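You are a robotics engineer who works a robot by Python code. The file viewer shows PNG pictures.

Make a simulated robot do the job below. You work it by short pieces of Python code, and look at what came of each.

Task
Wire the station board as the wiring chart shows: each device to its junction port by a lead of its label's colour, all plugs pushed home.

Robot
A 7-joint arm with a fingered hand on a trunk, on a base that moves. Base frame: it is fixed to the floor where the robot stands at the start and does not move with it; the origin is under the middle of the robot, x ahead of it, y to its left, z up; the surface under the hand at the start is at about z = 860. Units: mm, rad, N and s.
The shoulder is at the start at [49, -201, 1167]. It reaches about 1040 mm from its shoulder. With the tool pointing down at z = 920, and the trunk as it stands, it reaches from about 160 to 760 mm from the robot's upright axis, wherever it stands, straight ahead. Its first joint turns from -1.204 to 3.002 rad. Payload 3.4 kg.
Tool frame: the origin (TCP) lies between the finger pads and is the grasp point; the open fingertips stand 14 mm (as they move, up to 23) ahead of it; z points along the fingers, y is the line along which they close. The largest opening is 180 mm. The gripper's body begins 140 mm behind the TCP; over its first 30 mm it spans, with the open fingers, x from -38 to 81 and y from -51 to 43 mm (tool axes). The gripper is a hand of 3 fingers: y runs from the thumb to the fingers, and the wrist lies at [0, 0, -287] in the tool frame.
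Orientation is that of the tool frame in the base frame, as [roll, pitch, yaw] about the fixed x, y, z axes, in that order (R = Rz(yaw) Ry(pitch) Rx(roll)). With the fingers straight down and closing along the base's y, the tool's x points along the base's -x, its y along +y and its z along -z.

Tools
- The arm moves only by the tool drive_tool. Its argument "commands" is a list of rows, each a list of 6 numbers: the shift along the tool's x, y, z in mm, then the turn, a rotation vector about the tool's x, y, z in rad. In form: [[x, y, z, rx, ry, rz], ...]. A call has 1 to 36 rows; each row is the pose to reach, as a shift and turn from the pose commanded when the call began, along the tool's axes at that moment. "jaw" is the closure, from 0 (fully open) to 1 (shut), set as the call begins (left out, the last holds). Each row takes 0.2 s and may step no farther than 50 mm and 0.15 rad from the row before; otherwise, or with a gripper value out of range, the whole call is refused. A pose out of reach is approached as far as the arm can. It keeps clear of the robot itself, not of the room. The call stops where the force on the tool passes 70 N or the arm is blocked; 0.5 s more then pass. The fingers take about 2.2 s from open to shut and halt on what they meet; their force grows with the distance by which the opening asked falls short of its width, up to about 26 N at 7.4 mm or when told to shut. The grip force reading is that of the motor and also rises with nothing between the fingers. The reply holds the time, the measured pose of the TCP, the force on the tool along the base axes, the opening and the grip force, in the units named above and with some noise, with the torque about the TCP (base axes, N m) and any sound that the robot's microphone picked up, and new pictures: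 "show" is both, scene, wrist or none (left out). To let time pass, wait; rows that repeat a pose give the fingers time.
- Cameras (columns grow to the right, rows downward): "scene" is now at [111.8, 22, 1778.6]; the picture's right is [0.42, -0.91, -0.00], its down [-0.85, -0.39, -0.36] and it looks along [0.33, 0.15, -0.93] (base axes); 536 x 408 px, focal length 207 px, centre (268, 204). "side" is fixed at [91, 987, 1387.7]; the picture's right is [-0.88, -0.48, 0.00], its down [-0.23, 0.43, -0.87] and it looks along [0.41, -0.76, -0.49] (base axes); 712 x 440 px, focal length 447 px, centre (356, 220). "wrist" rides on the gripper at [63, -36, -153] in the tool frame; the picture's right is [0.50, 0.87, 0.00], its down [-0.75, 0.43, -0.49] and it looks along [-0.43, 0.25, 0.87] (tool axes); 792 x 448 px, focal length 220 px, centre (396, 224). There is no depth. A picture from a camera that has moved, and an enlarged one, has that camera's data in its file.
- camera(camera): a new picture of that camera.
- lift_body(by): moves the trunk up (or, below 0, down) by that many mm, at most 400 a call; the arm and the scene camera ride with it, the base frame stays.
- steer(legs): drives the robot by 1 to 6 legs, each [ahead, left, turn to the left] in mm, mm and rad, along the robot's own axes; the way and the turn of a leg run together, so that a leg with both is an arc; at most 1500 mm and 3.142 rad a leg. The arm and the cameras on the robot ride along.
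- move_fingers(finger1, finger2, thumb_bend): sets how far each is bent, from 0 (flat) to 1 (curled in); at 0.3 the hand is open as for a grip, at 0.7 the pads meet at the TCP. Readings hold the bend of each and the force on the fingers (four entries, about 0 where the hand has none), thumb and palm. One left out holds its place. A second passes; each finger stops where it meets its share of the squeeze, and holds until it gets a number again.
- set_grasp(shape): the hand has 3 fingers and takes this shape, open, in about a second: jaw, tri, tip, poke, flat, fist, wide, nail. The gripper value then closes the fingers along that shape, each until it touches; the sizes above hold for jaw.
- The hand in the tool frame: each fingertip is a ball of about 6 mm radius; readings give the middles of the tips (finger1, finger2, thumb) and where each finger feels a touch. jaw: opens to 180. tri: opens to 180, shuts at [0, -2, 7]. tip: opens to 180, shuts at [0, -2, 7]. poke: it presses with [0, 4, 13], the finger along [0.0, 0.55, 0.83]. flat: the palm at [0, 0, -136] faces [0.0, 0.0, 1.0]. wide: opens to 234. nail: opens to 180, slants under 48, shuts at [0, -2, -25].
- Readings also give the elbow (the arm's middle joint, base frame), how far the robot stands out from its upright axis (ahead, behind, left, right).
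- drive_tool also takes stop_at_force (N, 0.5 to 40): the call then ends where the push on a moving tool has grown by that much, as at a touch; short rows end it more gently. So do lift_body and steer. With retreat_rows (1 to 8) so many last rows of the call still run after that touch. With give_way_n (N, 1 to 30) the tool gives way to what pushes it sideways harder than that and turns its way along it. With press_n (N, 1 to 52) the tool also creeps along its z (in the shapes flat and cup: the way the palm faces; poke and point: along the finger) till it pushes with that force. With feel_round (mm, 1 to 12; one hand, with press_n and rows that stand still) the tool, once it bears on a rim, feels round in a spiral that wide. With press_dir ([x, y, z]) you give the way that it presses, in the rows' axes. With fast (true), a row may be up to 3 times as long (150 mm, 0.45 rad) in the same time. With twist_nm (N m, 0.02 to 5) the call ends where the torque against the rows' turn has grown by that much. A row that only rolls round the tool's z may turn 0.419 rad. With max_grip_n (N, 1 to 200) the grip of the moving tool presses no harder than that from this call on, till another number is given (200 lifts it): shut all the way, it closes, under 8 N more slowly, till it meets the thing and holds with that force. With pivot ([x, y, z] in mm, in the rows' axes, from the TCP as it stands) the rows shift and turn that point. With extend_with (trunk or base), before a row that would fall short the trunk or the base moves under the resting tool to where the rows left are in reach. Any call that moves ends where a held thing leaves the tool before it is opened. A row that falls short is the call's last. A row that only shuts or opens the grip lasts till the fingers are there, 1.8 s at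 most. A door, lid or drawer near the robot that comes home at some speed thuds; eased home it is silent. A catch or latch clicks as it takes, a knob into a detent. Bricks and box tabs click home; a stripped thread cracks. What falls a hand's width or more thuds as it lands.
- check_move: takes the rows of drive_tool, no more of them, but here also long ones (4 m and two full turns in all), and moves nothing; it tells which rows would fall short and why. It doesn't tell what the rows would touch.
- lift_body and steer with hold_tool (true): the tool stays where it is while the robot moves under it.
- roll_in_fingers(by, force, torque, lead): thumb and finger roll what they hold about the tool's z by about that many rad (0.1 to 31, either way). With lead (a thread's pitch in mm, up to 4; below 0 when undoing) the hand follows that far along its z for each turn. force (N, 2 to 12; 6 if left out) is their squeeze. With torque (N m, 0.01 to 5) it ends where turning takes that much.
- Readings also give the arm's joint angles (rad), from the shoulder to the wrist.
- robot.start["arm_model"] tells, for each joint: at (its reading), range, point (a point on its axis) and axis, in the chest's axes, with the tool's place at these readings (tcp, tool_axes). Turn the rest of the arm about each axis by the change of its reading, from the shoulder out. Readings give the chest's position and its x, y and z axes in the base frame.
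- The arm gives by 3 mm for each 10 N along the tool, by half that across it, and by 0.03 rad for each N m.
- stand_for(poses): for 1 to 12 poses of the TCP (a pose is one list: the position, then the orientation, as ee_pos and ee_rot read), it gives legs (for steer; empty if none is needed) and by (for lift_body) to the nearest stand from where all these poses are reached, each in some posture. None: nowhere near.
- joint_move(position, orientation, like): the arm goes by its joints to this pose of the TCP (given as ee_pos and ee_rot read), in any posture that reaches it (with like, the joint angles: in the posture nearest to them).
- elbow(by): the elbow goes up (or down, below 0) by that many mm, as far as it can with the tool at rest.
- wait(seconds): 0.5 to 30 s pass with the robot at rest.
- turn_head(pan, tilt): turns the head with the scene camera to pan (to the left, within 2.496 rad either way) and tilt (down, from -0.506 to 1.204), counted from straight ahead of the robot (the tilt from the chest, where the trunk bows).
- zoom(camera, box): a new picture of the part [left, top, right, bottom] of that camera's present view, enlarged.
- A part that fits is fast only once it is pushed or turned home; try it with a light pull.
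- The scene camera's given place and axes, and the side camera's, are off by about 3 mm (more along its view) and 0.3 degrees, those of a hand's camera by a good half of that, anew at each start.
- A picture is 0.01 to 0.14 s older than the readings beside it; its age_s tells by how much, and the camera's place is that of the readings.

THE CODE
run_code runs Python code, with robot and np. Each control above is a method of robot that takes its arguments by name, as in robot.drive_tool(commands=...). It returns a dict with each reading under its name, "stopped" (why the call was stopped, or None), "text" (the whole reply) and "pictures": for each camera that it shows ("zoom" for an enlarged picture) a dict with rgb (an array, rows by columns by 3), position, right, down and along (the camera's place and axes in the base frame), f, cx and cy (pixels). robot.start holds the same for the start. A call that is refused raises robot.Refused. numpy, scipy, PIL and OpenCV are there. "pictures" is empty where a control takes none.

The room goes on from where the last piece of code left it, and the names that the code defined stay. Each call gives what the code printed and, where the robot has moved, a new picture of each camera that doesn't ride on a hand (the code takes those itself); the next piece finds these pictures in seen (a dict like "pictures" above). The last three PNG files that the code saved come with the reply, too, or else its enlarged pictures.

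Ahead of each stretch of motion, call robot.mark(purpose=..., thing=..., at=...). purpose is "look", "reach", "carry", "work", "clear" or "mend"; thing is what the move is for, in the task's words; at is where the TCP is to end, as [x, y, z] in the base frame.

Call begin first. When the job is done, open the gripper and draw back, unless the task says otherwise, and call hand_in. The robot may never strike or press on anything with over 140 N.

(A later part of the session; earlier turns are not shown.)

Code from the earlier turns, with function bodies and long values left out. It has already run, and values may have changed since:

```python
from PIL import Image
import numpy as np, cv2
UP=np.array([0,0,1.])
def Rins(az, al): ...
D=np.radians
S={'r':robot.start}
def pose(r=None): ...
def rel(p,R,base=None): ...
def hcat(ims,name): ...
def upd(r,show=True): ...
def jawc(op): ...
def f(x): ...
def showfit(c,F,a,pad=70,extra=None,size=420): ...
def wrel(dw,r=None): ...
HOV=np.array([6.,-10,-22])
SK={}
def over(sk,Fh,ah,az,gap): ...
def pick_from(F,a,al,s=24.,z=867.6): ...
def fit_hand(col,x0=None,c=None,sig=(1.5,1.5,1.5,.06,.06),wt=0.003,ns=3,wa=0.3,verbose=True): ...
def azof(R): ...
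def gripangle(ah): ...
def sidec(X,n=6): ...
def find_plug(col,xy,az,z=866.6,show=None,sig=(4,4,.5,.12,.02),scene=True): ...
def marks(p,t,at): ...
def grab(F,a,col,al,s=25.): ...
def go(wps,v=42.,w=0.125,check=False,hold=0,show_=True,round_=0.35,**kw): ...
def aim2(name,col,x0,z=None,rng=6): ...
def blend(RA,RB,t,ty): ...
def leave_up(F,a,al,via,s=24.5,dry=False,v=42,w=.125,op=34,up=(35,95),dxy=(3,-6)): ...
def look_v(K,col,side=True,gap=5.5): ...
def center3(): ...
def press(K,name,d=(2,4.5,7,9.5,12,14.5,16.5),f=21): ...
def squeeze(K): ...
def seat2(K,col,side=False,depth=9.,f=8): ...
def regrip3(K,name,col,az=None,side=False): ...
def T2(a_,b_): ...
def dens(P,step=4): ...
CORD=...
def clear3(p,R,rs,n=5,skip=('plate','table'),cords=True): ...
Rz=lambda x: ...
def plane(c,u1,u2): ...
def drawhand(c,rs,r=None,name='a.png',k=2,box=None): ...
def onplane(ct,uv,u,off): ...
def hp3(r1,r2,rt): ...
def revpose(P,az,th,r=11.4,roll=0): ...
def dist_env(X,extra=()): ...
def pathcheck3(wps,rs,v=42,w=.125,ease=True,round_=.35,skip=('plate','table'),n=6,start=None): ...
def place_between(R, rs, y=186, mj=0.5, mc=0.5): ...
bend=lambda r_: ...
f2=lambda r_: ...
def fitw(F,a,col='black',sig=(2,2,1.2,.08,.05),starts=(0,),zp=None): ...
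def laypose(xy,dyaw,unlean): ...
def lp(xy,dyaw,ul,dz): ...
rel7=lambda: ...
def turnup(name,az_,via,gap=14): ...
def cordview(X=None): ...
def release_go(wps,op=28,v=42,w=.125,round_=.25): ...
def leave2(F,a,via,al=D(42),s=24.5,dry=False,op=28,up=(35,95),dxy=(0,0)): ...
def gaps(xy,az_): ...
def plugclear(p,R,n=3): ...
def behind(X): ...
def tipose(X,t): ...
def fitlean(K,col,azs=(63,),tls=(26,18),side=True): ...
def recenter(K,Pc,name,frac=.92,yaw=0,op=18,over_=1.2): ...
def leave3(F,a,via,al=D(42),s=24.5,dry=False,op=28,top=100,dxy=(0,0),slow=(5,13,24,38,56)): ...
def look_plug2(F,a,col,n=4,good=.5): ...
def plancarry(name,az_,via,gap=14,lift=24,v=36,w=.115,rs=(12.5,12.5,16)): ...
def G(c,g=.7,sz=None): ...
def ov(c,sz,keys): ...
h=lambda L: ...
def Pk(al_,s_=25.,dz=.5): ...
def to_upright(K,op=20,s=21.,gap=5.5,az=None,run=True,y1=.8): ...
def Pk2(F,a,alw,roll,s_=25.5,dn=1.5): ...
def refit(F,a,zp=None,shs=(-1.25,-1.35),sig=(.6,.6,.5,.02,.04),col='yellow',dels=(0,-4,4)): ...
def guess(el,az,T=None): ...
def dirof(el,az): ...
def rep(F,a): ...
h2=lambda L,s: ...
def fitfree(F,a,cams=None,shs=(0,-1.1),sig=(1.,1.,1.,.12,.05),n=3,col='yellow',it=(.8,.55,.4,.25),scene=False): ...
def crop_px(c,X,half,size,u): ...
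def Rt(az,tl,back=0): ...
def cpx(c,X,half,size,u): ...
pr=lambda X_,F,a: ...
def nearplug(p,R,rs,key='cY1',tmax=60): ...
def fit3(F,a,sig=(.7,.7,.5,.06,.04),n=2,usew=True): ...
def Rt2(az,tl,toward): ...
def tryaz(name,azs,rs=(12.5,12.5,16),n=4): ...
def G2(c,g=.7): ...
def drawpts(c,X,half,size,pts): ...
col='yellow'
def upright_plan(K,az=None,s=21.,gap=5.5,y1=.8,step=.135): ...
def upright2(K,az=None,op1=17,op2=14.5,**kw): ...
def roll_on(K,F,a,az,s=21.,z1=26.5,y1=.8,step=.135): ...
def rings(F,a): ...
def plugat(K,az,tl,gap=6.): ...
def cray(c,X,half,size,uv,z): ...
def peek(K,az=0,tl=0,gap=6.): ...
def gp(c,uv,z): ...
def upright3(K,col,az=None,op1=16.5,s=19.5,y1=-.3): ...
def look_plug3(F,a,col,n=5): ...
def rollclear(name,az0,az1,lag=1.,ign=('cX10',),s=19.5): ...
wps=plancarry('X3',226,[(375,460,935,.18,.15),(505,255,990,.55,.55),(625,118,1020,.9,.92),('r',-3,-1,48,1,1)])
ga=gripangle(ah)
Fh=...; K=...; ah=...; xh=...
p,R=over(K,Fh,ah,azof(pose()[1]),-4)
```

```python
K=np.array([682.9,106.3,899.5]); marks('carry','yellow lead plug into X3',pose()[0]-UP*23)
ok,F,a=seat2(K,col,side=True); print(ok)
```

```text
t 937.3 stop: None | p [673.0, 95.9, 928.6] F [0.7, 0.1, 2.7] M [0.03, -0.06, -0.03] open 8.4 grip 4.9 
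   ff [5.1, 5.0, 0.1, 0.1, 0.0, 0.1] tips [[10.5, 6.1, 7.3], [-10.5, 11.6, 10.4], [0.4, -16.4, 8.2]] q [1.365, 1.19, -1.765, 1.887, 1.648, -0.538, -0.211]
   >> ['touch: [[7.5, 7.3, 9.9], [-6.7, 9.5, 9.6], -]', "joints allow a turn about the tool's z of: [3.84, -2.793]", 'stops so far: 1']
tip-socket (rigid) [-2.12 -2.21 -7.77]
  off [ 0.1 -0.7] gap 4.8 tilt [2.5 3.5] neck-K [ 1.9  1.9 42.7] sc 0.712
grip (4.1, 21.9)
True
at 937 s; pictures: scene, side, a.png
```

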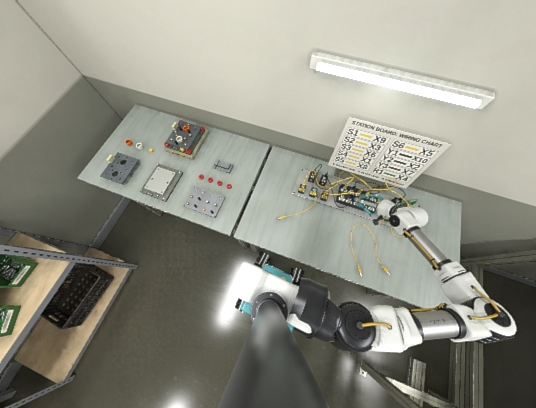

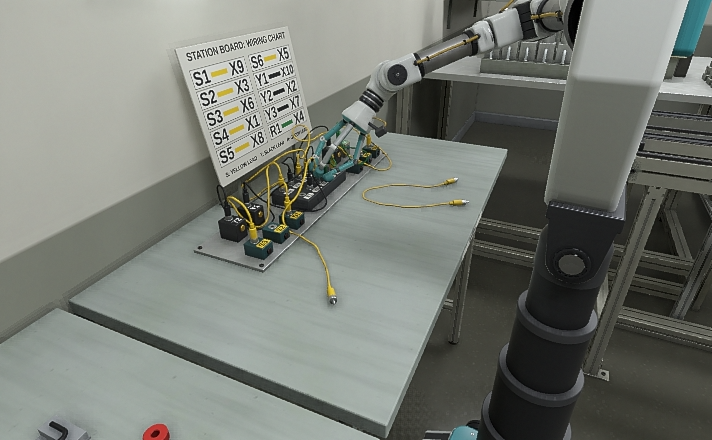

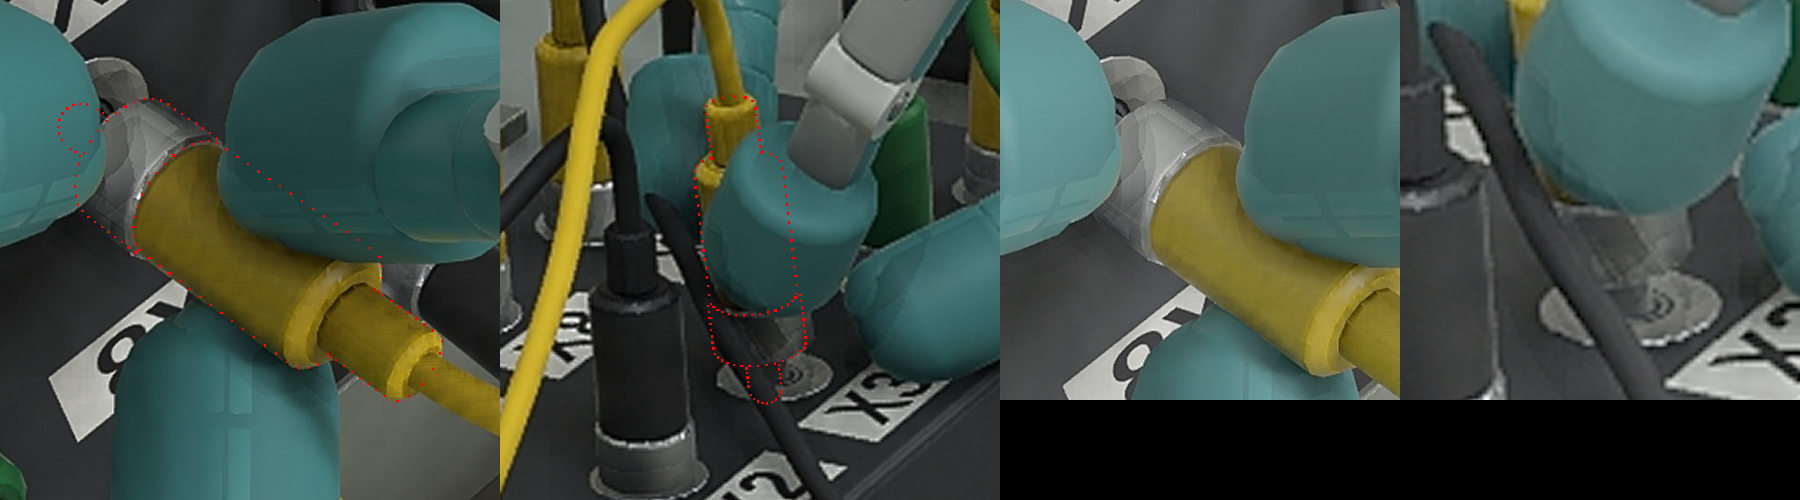

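```python
marks('work','plug in X3: take it upright',K+UP*32)
ok,F,a,az=upright3(K-UP*.7,col,az=D(240)); print(ok)
```

```text
t 938.4 stop: None | p [681.1, 103.0, 929.6] F [-0.5, -1.2, -0.2] M [-0.02, 0.05, -0.03] open 13.0 grip 0.1 
   ff [0.0, 0.0, 0.0, 0.1, 0.8, 0.0] tips [[13.3, 6.7, 7.7], [-13.0, 13.2, 9.9], [0.4, -16.4, 8.2]] q [1.443, 1.089, -1.78, 1.85, 1.569, -0.756, -0.12]
   >> ['touch: [-, -, [0.2, -12.3, 11.0]]', "joints allow a turn about the tool's z of: [3.142, -2.793]", 'stops so far: 1']
  off [ 0.5 -1. ] gap 7.8 tilt [-1.2  1.3] neck-K [-0.4 -0.  45.8] sc 0.736
axis pt in tool [0.34 1.32 4.32] (array([-2.25,  0.23]), np.float64(16.842752603409313))
True
at 938 s; pictures: scene, side, b.png
```

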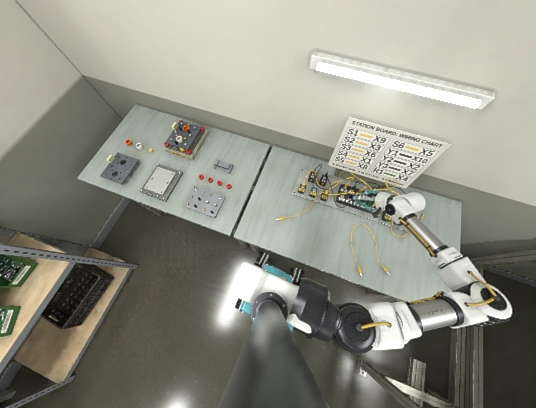

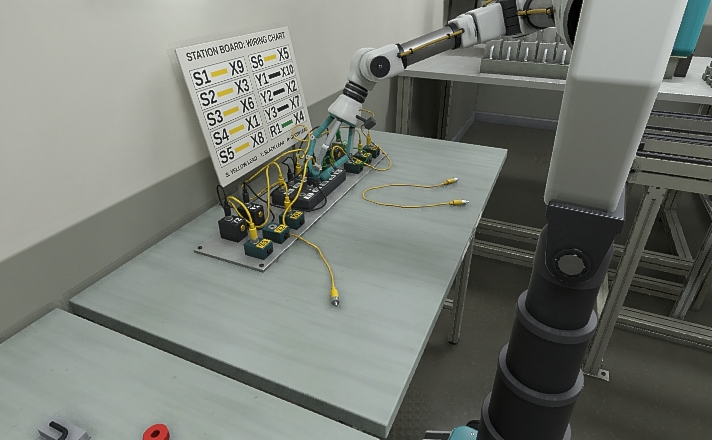

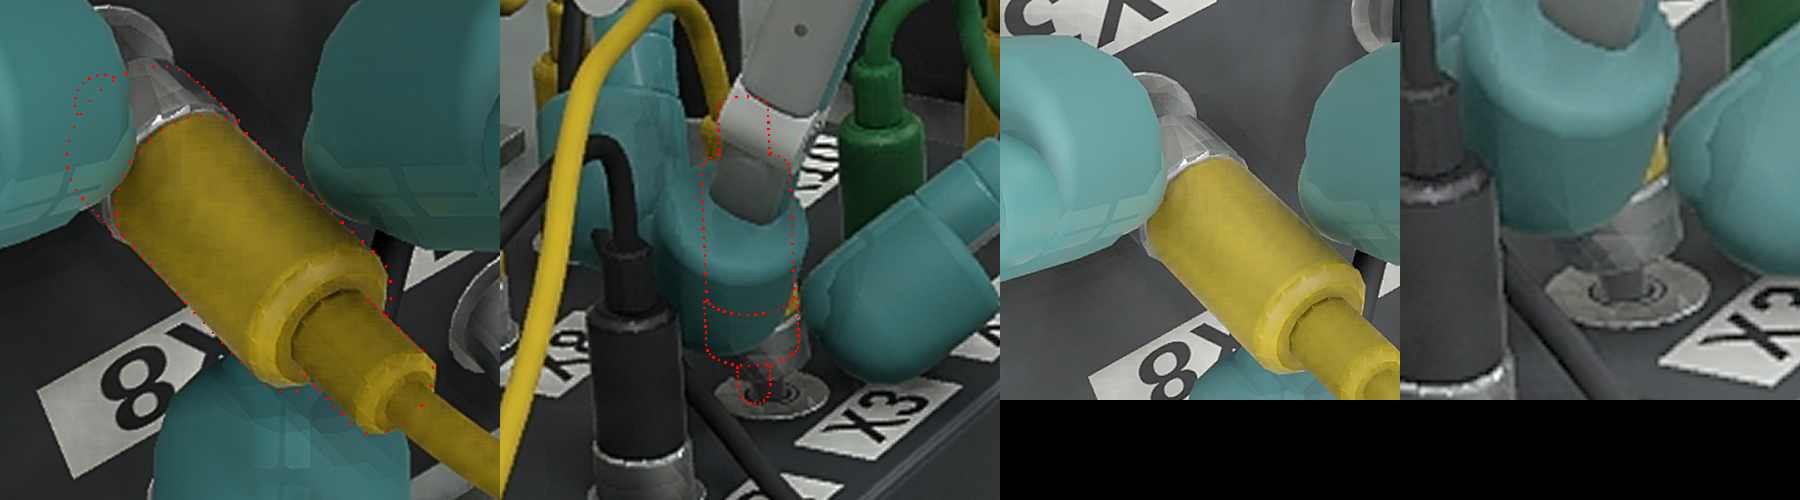

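```python
F0,a0=plugat(K,35,5,6)
pl=roll_on(K+[1.1,.8,0],F0,a0,D(240),s=20,z1=25.3,y1=.3); r=upd(robot.drive_tool(commands=[[float(x) for x in rel(*q)] for q in pl])); print(center3()); cw,cs=peek(K)
```

```text
t 940.3 stop: None | p [683.4, 107.9, 932.1] F [-0.1, -0.6, 0.3] M [-0.01, -0.03, -0.01] open 15.5 grip 0.2 
   ff [0.0, 0.0, 0.1, 0.0, 0.1, 0.1] tips [[13.3, 6.7, 7.7], [-14.3, 11.5, 8.8], [0.1, -15.1, 6.9]] q [1.583, 0.745, -1.874, 1.66, 1.539, -1.272, -0.133]
   >> ["joints allow a turn about the tool's z of: [3.142, -2.793]", 'stops so far: 1']
(array([-1.91,  1.01]), np.float64(16.23589319353307))
at 940 s; pictures: scene, side, a.png
```

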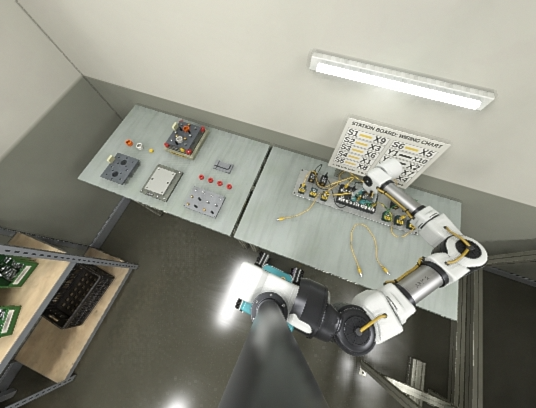

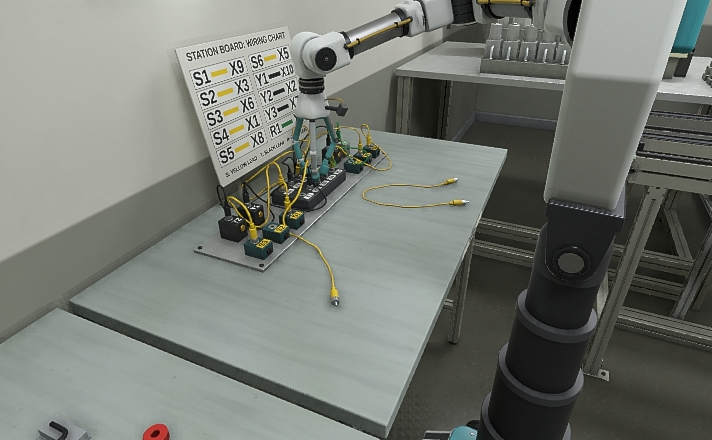

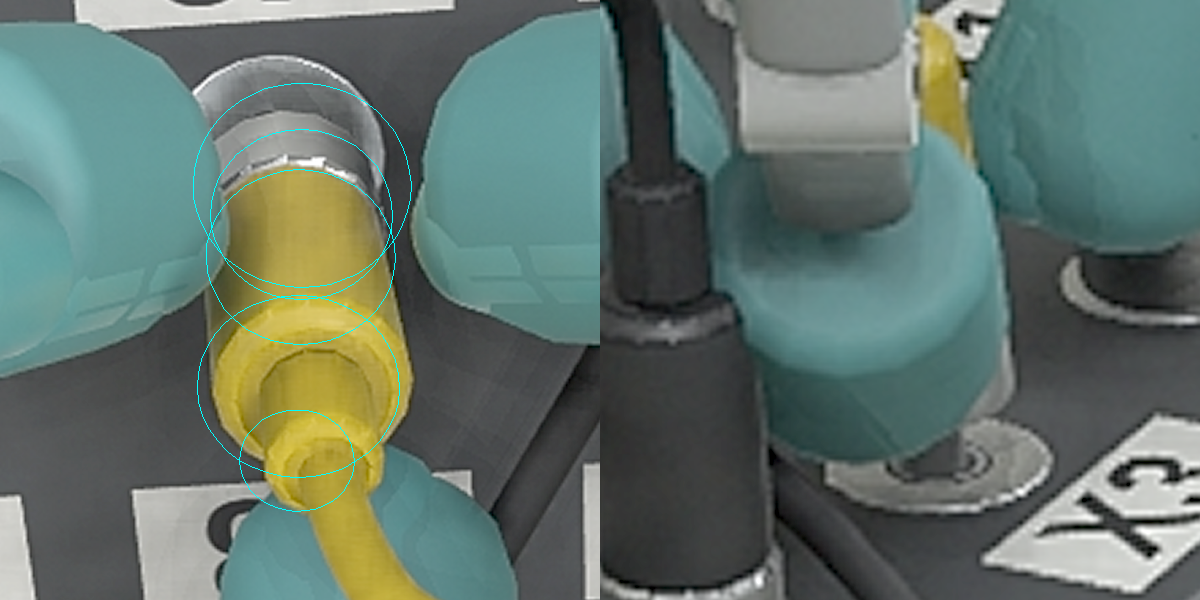

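```python
K=np.array([680.9,104.6,899.5])
r=upd(robot.drive_tool(commands=[wrel([0,0,0])],jaw=jawc(12),max_grip_n=22)); c3,rad=center3(); print(c3,rad)
def gaps3():
    c,_=center3(); T=np.array(S['r']['fingertips'])[:,:2]-c; an=np.sort(np.degrees(np.arctan2(T[:,1],T[:,0]))%360); return np.diff(np.r_[an,an[0]+360]).round()
print(gaps3())
if gaps3().max()<140 and min(S['r']['finger forces'][i] for i in (0,1,4))>1.5:
    marks('work','press the yellow plug home in X3',K+UP*26)
    r=upd(robot.drive_tool(commands=[wrel([0,0,0])],jaw=1.0,max_grip_n=22)); print(center3(),gaps3())
    if gaps3().max()<142: press(K,'X3')
cw,cs=peek(K,gap=0)
```

```text
t 941.3 stop: None | p [683.3, 108.0, 932.0] F [-0.2, 0.1, -0.5] M [0.02, 0.04, -0.03] open 12.2 grip 3.0 
   ff [4.7, 4.1, 0.0, 0.0, 4.8, 0.0] tips [[8.8, 5.2, 7.4], [-8.9, 5.8, 6.5], [0.5, -12.8, 7.3]] q [1.581, 0.745, -1.874, 1.66, 1.539, -1.272, -0.133]
   >> ['mean force: [-0.14, -0.14, 0.02]', 'touch: [[5.8, 2.0, 6.7], [-6.5, 2.1, 7.0], [0.4, -8.4, 7.3]]', "joints allow a turn about the tool's z of: [3.142, -2.793]", 'stops so far: 1']
[-0.29 -1.52] 11.304500606310219
[103. 134. 122.]
t 942.4 stop: None | p [683.6, 106.9, 931.0] F [-1.1, -1.2, 0.0] M [-0.03, 0.03, -0.03] open 12.7 grip 20.3 
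   ff [17.8, 16.8, 0.0, 0.0, 19.8, 0.1] tips [[6.6, 6.0, 7.7], [-8.7, 6.3, 6.0], [-0.7, -11.1, 6.0]] q [1.581, 0.745, -1.874, 1.66, 1.539, -1.272, -0.133]
   >> ['mean force: [-0.66, -0.22, -0.21]', 'touch: [[4.8, 2.9, 6.3], [-4.8, 3.0, 6.2], [0.0, -7.5, 6.4]]', "joints allow a turn about the tool's z of: [3.142, -2.793]", 'stops so far: 1']
(array([-1.19, -0.78]), np.float64(10.327087600129511)) [ 96. 136. 128.]
centre [-1.2 -0.8] r 10.3 to socket [-3.3 -1.   0. ]
t 944.0 stop: None | p [682.1, 107.7, 927.6] F [-1.1, -0.6, 19.7] M [-0.02, -0.04, 0.0] open 13.9 grip 22.1 
   ff [22.1, 21.4, 0.0, 0.0, 26.5, 0.0] tips [[6.7, 6.0, 5.9], [-7.1, 5.9, 5.8], [0.3, -11.3, 5.2]] q [1.569, 0.747, -1.873, 1.656, 1.525, -1.26, -0.133]
   >> ['touch: [[4.7, 4.3, 6.0], [-5.1, 4.3, 5.3], [0.0, -8.5, 5.8]]', "joints allow a turn about the tool's z of: [3.142, -2.793]", 'stops so far: 1']
t 944.9 stop: None | p [682.6, 107.5, 925.2] F [-2.9, -1.8, 23.4] M [-0.02, 0.0, -0.01] open 14.3 grip 22.1 
   ff [22.6, 22.0, 0.0, 0.0, 27.3, 0.0] tips [[6.7, 6.0, 5.9], [-7.1, 5.9, 5.8], [0.3, -11.3, 5.2]] q [1.56, 0.747, -1.873, 1.655, 1.518, -1.255, -0.133]
   >> ['touch: [[5.0, 4.2, 5.9], [-5.5, 3.4, 5.8], [-0.4, -8.5, 5.8]]', "joints allow a turn about the tool's z of: [3.142, -2.793]", 'heard: snap', 'stops so far: 1']
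X3 SNAP
at 945 s; pictures: scene, side, a.png
```

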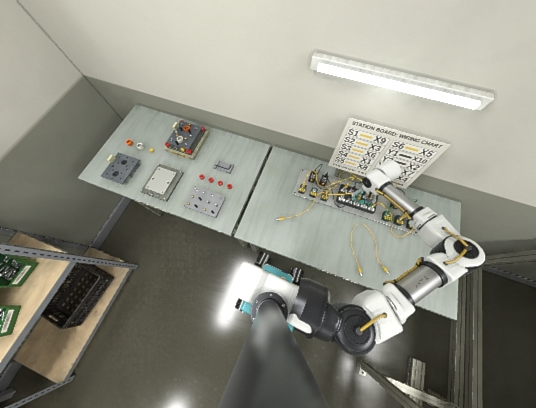

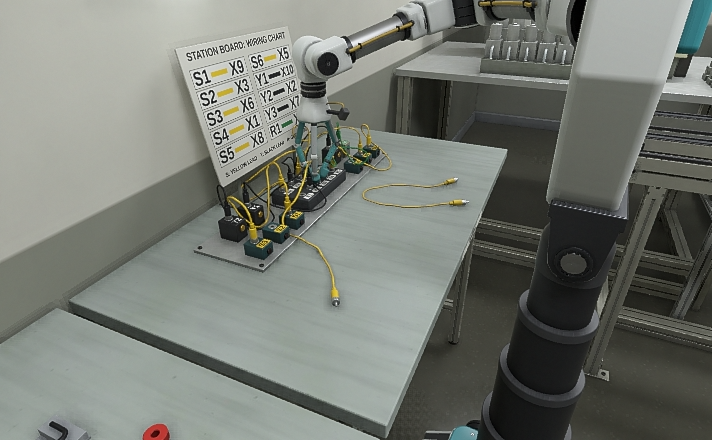

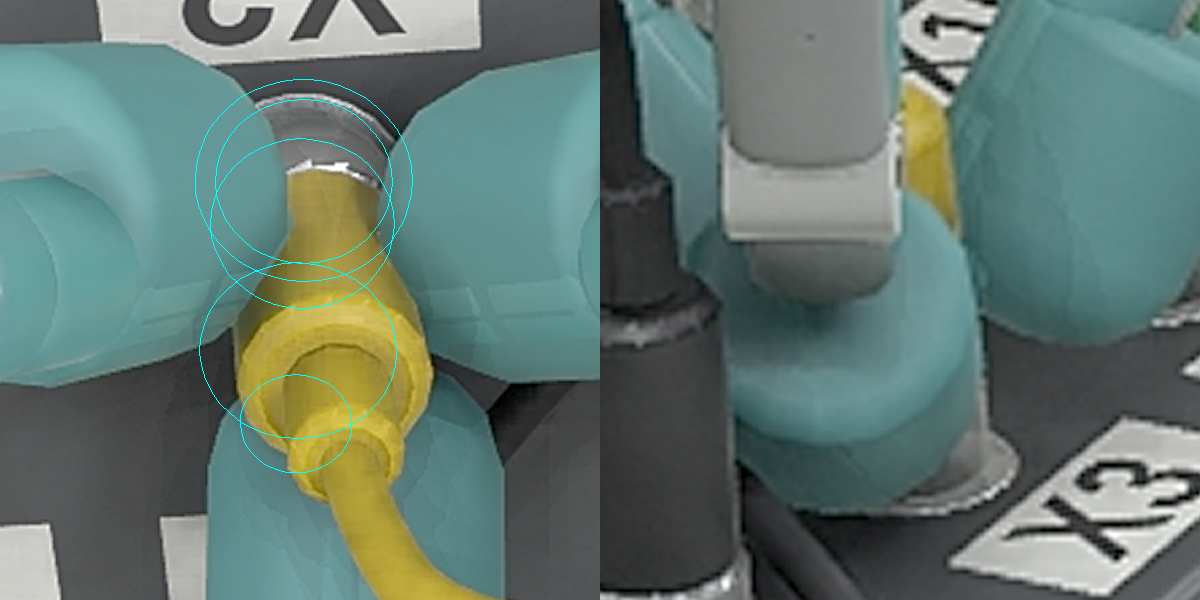

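```python
sh=[]; c=robot.camera(camera='side')['pictures']['side']
A=gp(c,(334,290),866.6); B=gp(c,(338,306),866.6); az0=np.degrees(np.arctan2(*(B-A)[1::-1]))%360; print(A,B,az0)
Fp,ap=find_plug('yellow',((A+B)/2)[:2],az0,show=sh)
cordview(np.array([670,190,900.])); hcat(sh,'c.png')
```

```text
[438.88 429.65 866.6 ] [409.67 464.78 866.6 ] 129.7403863407212
yellow mid [424.5 446.2 865.6] az 132.3 el -1.8 sc 0.81 [5.4 2.1]
at 945 s; pictures: a.png, b.png, c.png
```

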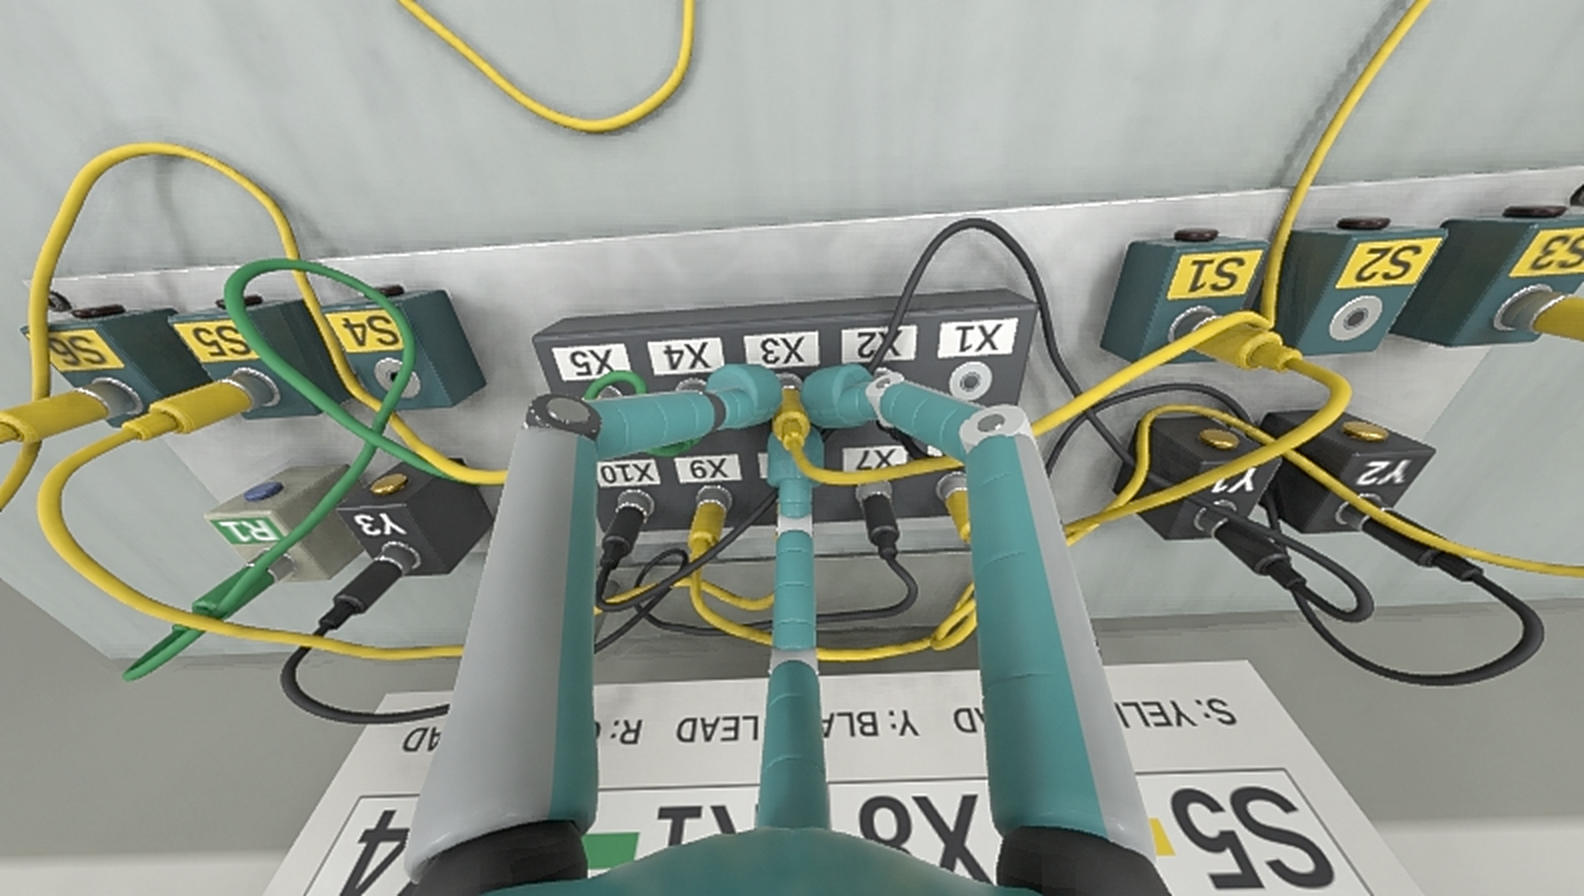

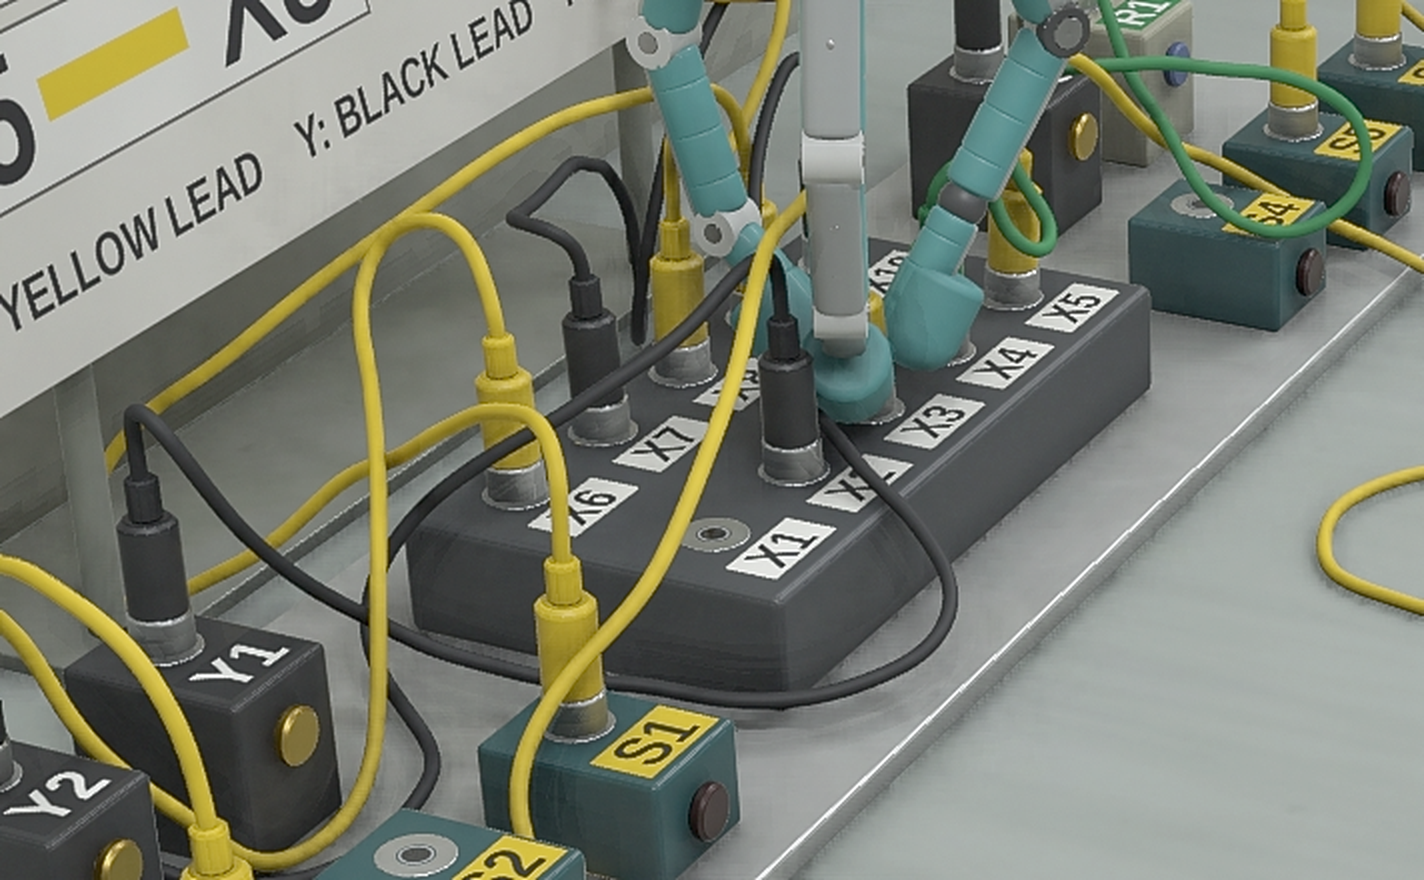

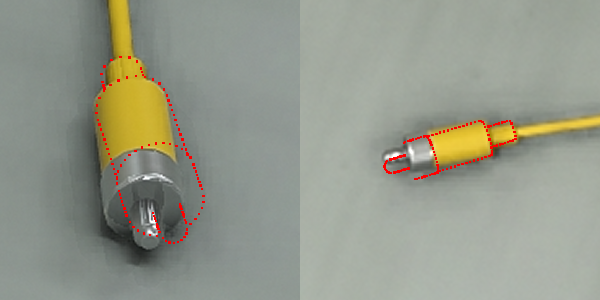

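```python
sh=[]; Fp,ap=find_plug('yellow',(425.5,447.5),122,show=sh,sig=(2,2,.5,.06,.02)); hcat(sh,'a.png')
def leave4(F,a,via,al=D(42),s=24.5,op0=19,op=36,top=95,dry=False,rise=(4,11,22,36,52)):
    pp,RR=pose(); p,R=pick_from(F,a,al,s=s,z=867.3); hv=p+R@HOV; d=-R[:,2]; Fz=max(S['r']['force'][2],0); off=UP*.62*Fz*(Fz>2)
    first=[(pp-off*.6,RR),(pp-off*.2,RR)]+[(pp+UP*z_,RR) for z_ in rise]
    wps=[(pp+UP*top,blend(RR,R,.03,.03))]+[(np.array(x[:3],float),blend(RR,R,*x[3:])) for x in via]+[(hv+d*30+UP*8,blend(RR,R,.97,.97)),(hv,R)]
    if dry: return pathcheck3([first[-1]]+wps+[(p,R)],(6.3+op0/2,)*3,round_=.25)
    upd(robot.drive_tool(commands=[[float(x) for x in rel(q+off,Q)] for q,Q in first],jaw=jawc(op0),max_grip_n=10))
    return go(wps,round_=.25,jaw=jawc(op))
via=[(625,170,1040,.25,.3),(520,320,1000,.65,.72)]
pl=leave4(Fp,ap,via,dry=True)
```

```text
yellow mid [424.5 446.3 865.6] az 132.5 el -1.8 sc 0.81 [5.6 2.2]
21 rows; [(-5.2, 'cX10@120', 'f2_0', 0.0), (-0.6, 'plugX3', 'th_0', 0.0), (2.2, 'cX8@12', 'f2_5', 0.0), (5.0, 'plugX2', 'f1_2', 0.0), (7.2, 'cX2@8', 'f1_4', 0.0), (10.4, 'plugX8', 'f2_4', 0.0)] every row is in reach
at 945 s; pictures: scene, side, a.png
```

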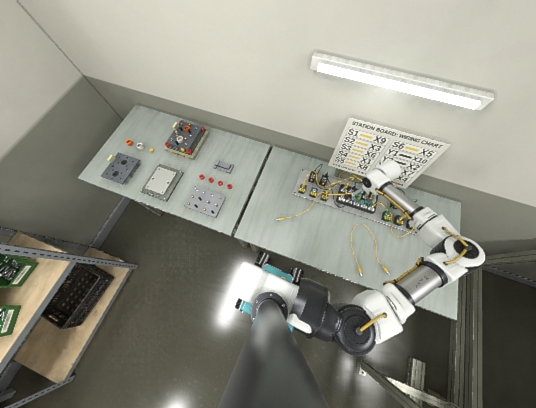

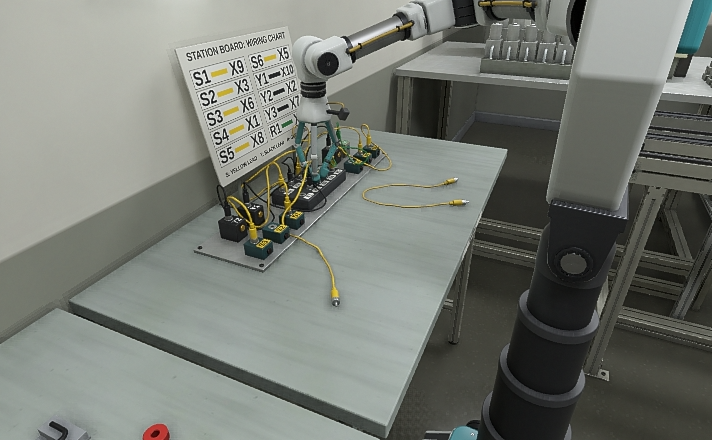

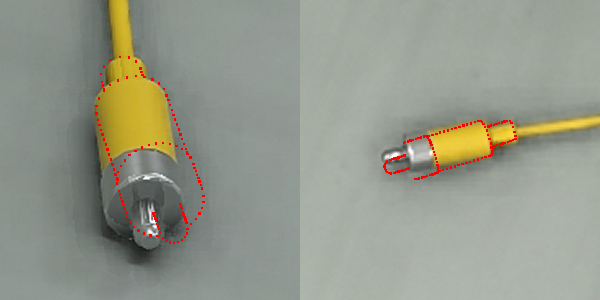

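```python
ap=-np.array([np.cos(D(124)),np.sin(D(124)),0]); Fp=np.array([425.7,447.2,866.6])-16*ap
pl=leave4(Fp,ap,via,dry=True)
p,R=pick_from(Fp,ap,D(42),s=24.5,z=867.3); marks('reach',"the yellow lead's other plug",p)
r=leave4(Fp,ap,via)
Fp,ap,sc=look_plug2(Fp,ap,col); Fp,ap,sc=look_plug3(Fp,ap,col)
cs=sidec(np.array([680,200,920.]),3); Image.fromarray(G2(cs)['rgb']).resize((1424,880),Image.LANCZOS).save('a.png')
```

```text
22 rows; [(-5.2, 'cX10@120', 'f2_0', 0.0), (-0.6, 'plugX3', 'th_0', 0.0), (2.2, 'cX8@12', 'f2_5', 0.0), (5.0, 'plugX2', 'f1_2', 0.0), (7.2, 'cX2@12', 'f1_4', 0.0), (10.5, 'plugX8', 'f2_4', 0.0)] every row is in reach
t 946.9 stop: None | p [678.8, 106.7, 977.4] F [-0.6, 0.4, -0.6] M [0.0, -0.02, 0.01] open 17.5 grip 0.1 
   ff [0.0, 0.0, 0.1, 0.0, 0.0, 0.0] tips [[14.6, 8.0, 8.2], [-14.2, 7.4, 7.9], [0.0, -16.3, 8.4]] q [1.653, 0.773, -1.85, 1.705, 1.588, -1.339, -0.129]
   >> ["joints allow a turn about the tool's z of: [3.142, -2.793]", 'stops so far: 1']
t 951.4 stop: None | p [443.5, 435.0, 900.1] F [0.8, 0.0, -1.2] M [0.0, -0.03, -0.02] open 33.3 grip 0.0 
   ff [0.0, 0.0, 0.1, 0.1, 0.0, 0.0] tips [[20.8, 12.4, 7.1], [-20.9, 11.9, 8.0], [-0.3, -23.1, 7.9]] q [1.4, 0.553, -1.881, 1.866, 2.142, -0.775, 1.873]
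   >> ["joints allow a turn about the tool's z of: [1.571, -5.061]", 'stops so far: 1']
plug mid [431.15 442.86 867.4 ] az/el [137.23   4.07] sc 0.37 5
[([430.7, 443.0, 866.5], [137.5, 0.9], 0.322), ([430.7, 443.1, 866.5], [137.5, 1.1], 0.321), ([430.7, 443.0, 866.5], [137.5, 1.1], 0.321)]
at 951 s; pictures: scene, side, b.png, a.png
```

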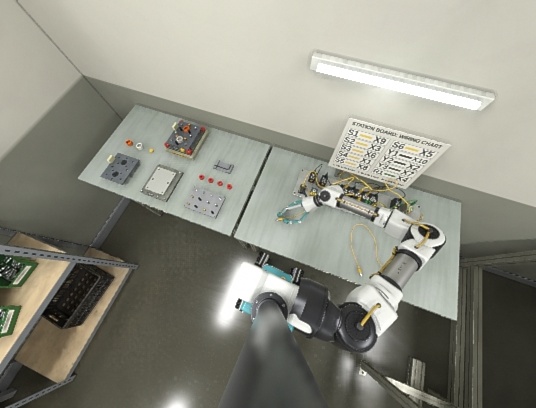

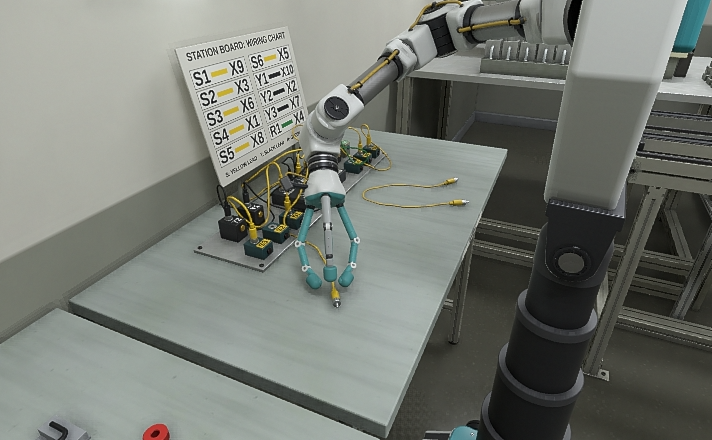

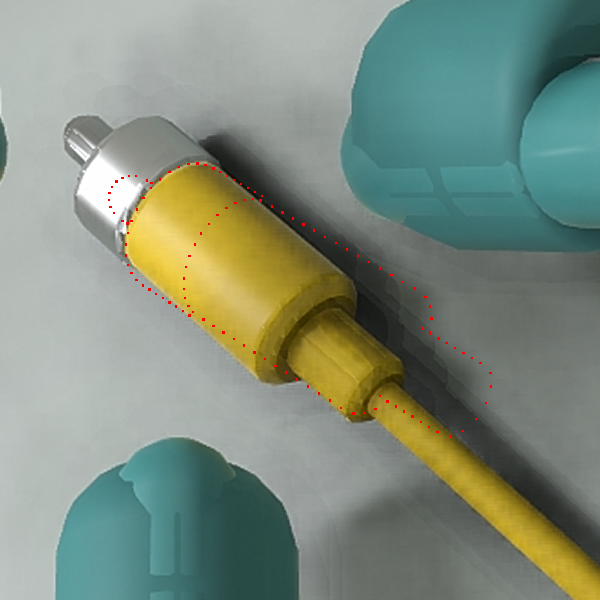

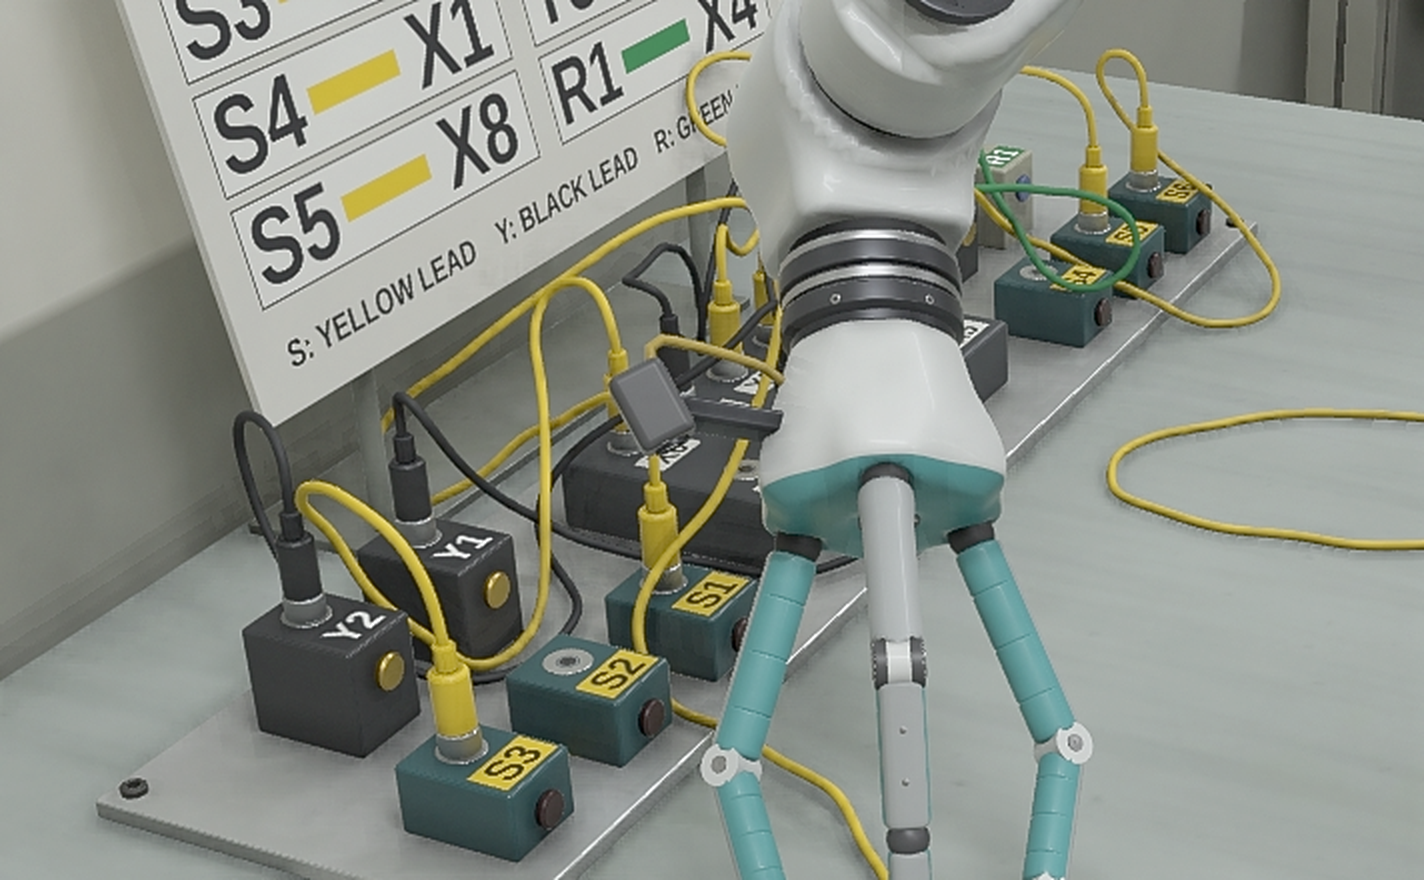

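```python
ap=-np.array([np.cos(D(125)),np.sin(D(125)),0]); Fp=np.array([422.5,448.5,866.6])-16*ap
Fp,ap,sc=look_plug3(Fp,ap,col)
```

```text
[([423.9, 449.2, 866.5], [128.8, 0.1], 0.556), ([423.8, 449.2, 866.3], [128.8, 0.6], 0.547), ([423.8, 449.2, 866.3], [128.8, 0.6], 0.547)]
at 951 s; pictures: b.png
```

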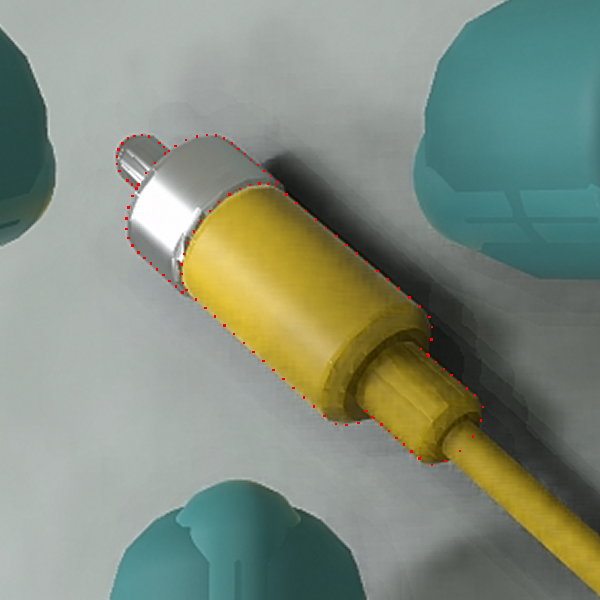

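```python
xh,Fh,ah,ga=grab(Fp,ap,col,D(42),s=24.5)
CORD['cS3']=[[643,402,937],[644,401,952],[660,392,975],[700,378,978],[720,372,965],[715,355,925],[700,340,890]]
CORD['cX3']=[[681,104,941],[683,106,957],[692,125,968],[695,160,962],[680,205,945],[650,260,925],[640,300,900],[610,315,875]]
Fh_,ah_=Fh,ah
tryaz('S2',[125,140,155,170,185,200],n=4)
```

```text
t 954.3 stop: stopped in row 12: the force on the tool changed by as much as was asked; the commanded pose now lies on the row's line, as far along as the tool got | p [429.3, 442.0, 878.5] F [0.1, 0.7, 1.6] M [0.0, 0.04, -0.02] open 18.0 grip 0.0 
   ff [0.6, 0.4, 0.0, 0.0, 0.1, 0.1] tips [[12.6, 7.2, 7.2], [-14.3, 7.9, 7.1], [0.4, -16.2, 7.5]] q [1.347, 0.508, -1.873, 1.812, 2.136, -0.817, 1.803]
   >> ['touch: [[10.5, 9.8, 14.7], [-11.5, 10.5, 13.7], -]', "joints allow a turn about the tool's z of: [1.571, -4.887]", 'stops so far: 1', "stopped in row 12: the force on the tool changed by as much as was asked; the commanded pose now lies on the row's line, as far along as the tool got"]
tips [[438.8, 450.3, 868.3], [418.1, 433.1, 867.9]]
t 955.3 stop: None | p [428.9, 441.1, 878.3] F [-1.2, 0.4, 1.7] M [-0.04, 0.02, 0.04] open 8.9 grip 5.5 
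   ff [5.1, 6.8, 0.0, 0.0, 0.0, 0.0] tips [[9.7, 5.2, 9.0], [-12.8, 5.6, 10.1], [0.4, -16.2, 7.5]] q [1.347, 0.508, -1.873, 1.815, 2.135, -0.815, 1.805]
   >> ['mean force: [0.0, -0.31, 0.91]', 'touch: [[5.6, 5.0, 9.2], [-7.7, 6.9, 10.8], -]', 'stops so far: 1']
[[434.5, 449.6, 868.4], [416.5, 436.1, 867.4]]
hand fit [-1.04  5.29 10.95] yaw/al [-0.71 38.62] s_pinch 25.2 high 0.8 sc 0.408 tip [ -1.45 -15.62  37.12] others [([-0.7, 38.6], 0.408)]
grip angle (8.8, 22.5)
125 every seat [(1.0, 'cS3@60', 'f1_9'), (17.8, 'plugS3', 'th_6'), (23.1, 'S3', 'th_3'), (35.1, 'cX3@240', 'f2_0')] 
      up [(24.7, 'cX3@240', 'f2_0'), (25.8, 'cS3@96', 'f1_10'), (26.3, 'plugS1', 'f2_5')]
140 every seat [(0.9, 'cS3@48', 'f1_9'), (25.7, 'S3', 'th_3'), (31.5, 'plugS3', 'th_4'), (33.5, 'cX3@240', 'f2_0')] 
      up [(13.4, 'cS3@88', 'f1_10'), (18.1, 'cS1@12', 'f2_6'), (19.3, 'plugS1', 'f2_5')]
155 every seat [(5.2, 'cS3@44', 'f1_8'), (28.7, 'plugS3', 'f1_5'), (30.5, 'S3', 'th_3'), (32.3, 'cX3@240', 'f2_0')] 
      up [(3.7, 'cS3@84', 'f1_10'), (13.8, 'cS1@16', 'f2_7'), (16.8, 'plugS1', 'f2_5')]
170 every seat [(12.9, 'cS3@36', 'f1_7'), (26.6, 'plugS3', 'f1_5'), (31.4, 'cS1@12', 'f2_5'), (31.7, 'cX3@240', 'f2_0')] 
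      up [(-1.9, 'cS3@72', 'f1_10'), (17.4, 'cS1@24', 'f2_8'), (20.0, 'plugS1', 'f2_5')]
185 every seat [(20.8, 'cS3@28', 'f1_6'), (25.5, 'cS1@12', 'f2_5'), (28.2, 'plugS3', 'f1_4'), (28.3, 'plugS1', 'f2_5')] 
      up [(-3.9, 'cS3@56', 'f1_9'), (26.9, 'plugS3', 'f1_5'), (27.0, 'cS1@20', 'f2_7')]
200 every seat [(21.9, 'cS1@20', 'f2_7'), (26.6, 'cX3@248', 'th_0'), (26.8, 'plugS1', 'f2_5'), (28.6, 'cS3@24', 'f1_5')] 
      up [(-3.5, 'cS3@44', 'f1_9'), (19.7, 'plugS3', 'f1_5'), (23.4, 'cY1@52', 'f2_7')]
at 955 s; pictures: scene, side, a.png
```

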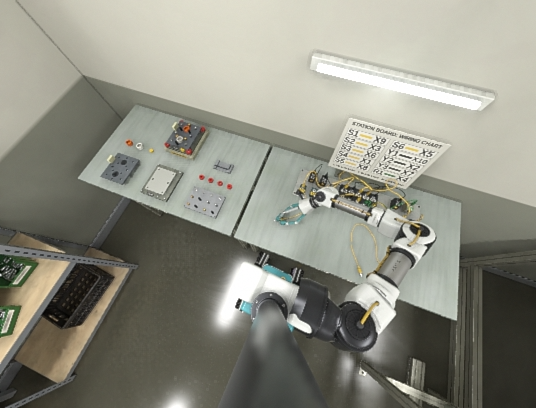

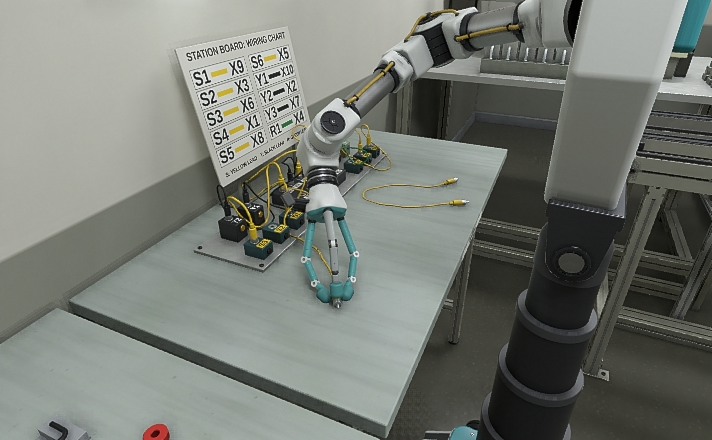

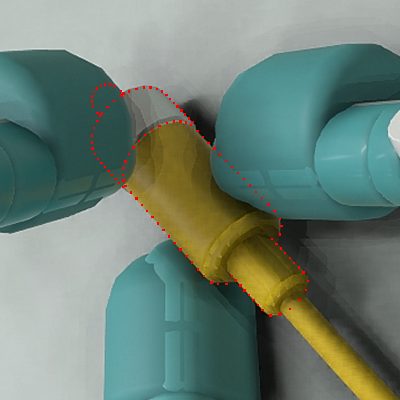

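```python
wps=plancarry('S2',160,[(465,420,930,.22,.22),(545,365,972,.62,.65),('r',-24,3,24,.95,.97)])
print([w[0].round().tolist() for w in wps]); print(rollclear('S2',160,145,ign=()))
```

```text
seated [(7.7, 'cS3@40', 'f1_8'), (13.8, 'S2', 'th_0'), (27.6, 'plugS3', 'f1_5'), (32.1, 'cX3@240', 'f2_0'), (32.7, 'S3', 'th_3')] [(-3.5, 'S2', 0), (23.5, 'plate', 0), (27.8, 'cX3@246', 1)]
upright [(-1.1, 'cS3@80', 'f1_11'), (11.4, 'cS1@24', 'f2_9'), (13.2, 'plugS1', 'f2_5'), (21.0, 'cX3@240', 'f2_0')]
16 rows; [(11.7, 'cS3@44', 'f1_6', 0.98), (31.8, 'S2', 'th_0', 0.98), (38.7, 'plugS3', 'f1_3', 0.98), (41.9, 'cS1@16', 'f2_4', 0.98), (44.1, 'plugS1', 'f2_2', 0.98)] every row is in reach
plug [(14.5, 'S2', 0), (21.7, 'S2', 0), (34.9, 'S2', 0)]
[[432.0, 439.0, 902.0], [465.0, 420.0, 930.0], [545.0, 365.0, 972.0], [614.0, 344.0, 972.0], [638.0, 341.0, 948.0]]
[(7.7, 'cS3@40', 'f1_8', 'in0'), (11.6, 'cS1@16', 'f2_8', 'open'), (11.8, 'plugS1', 'f2_5', 'open'), (25.8, 'Y2', 'f1_3', 'open')]
at 955 s; pictures: scene, side
```

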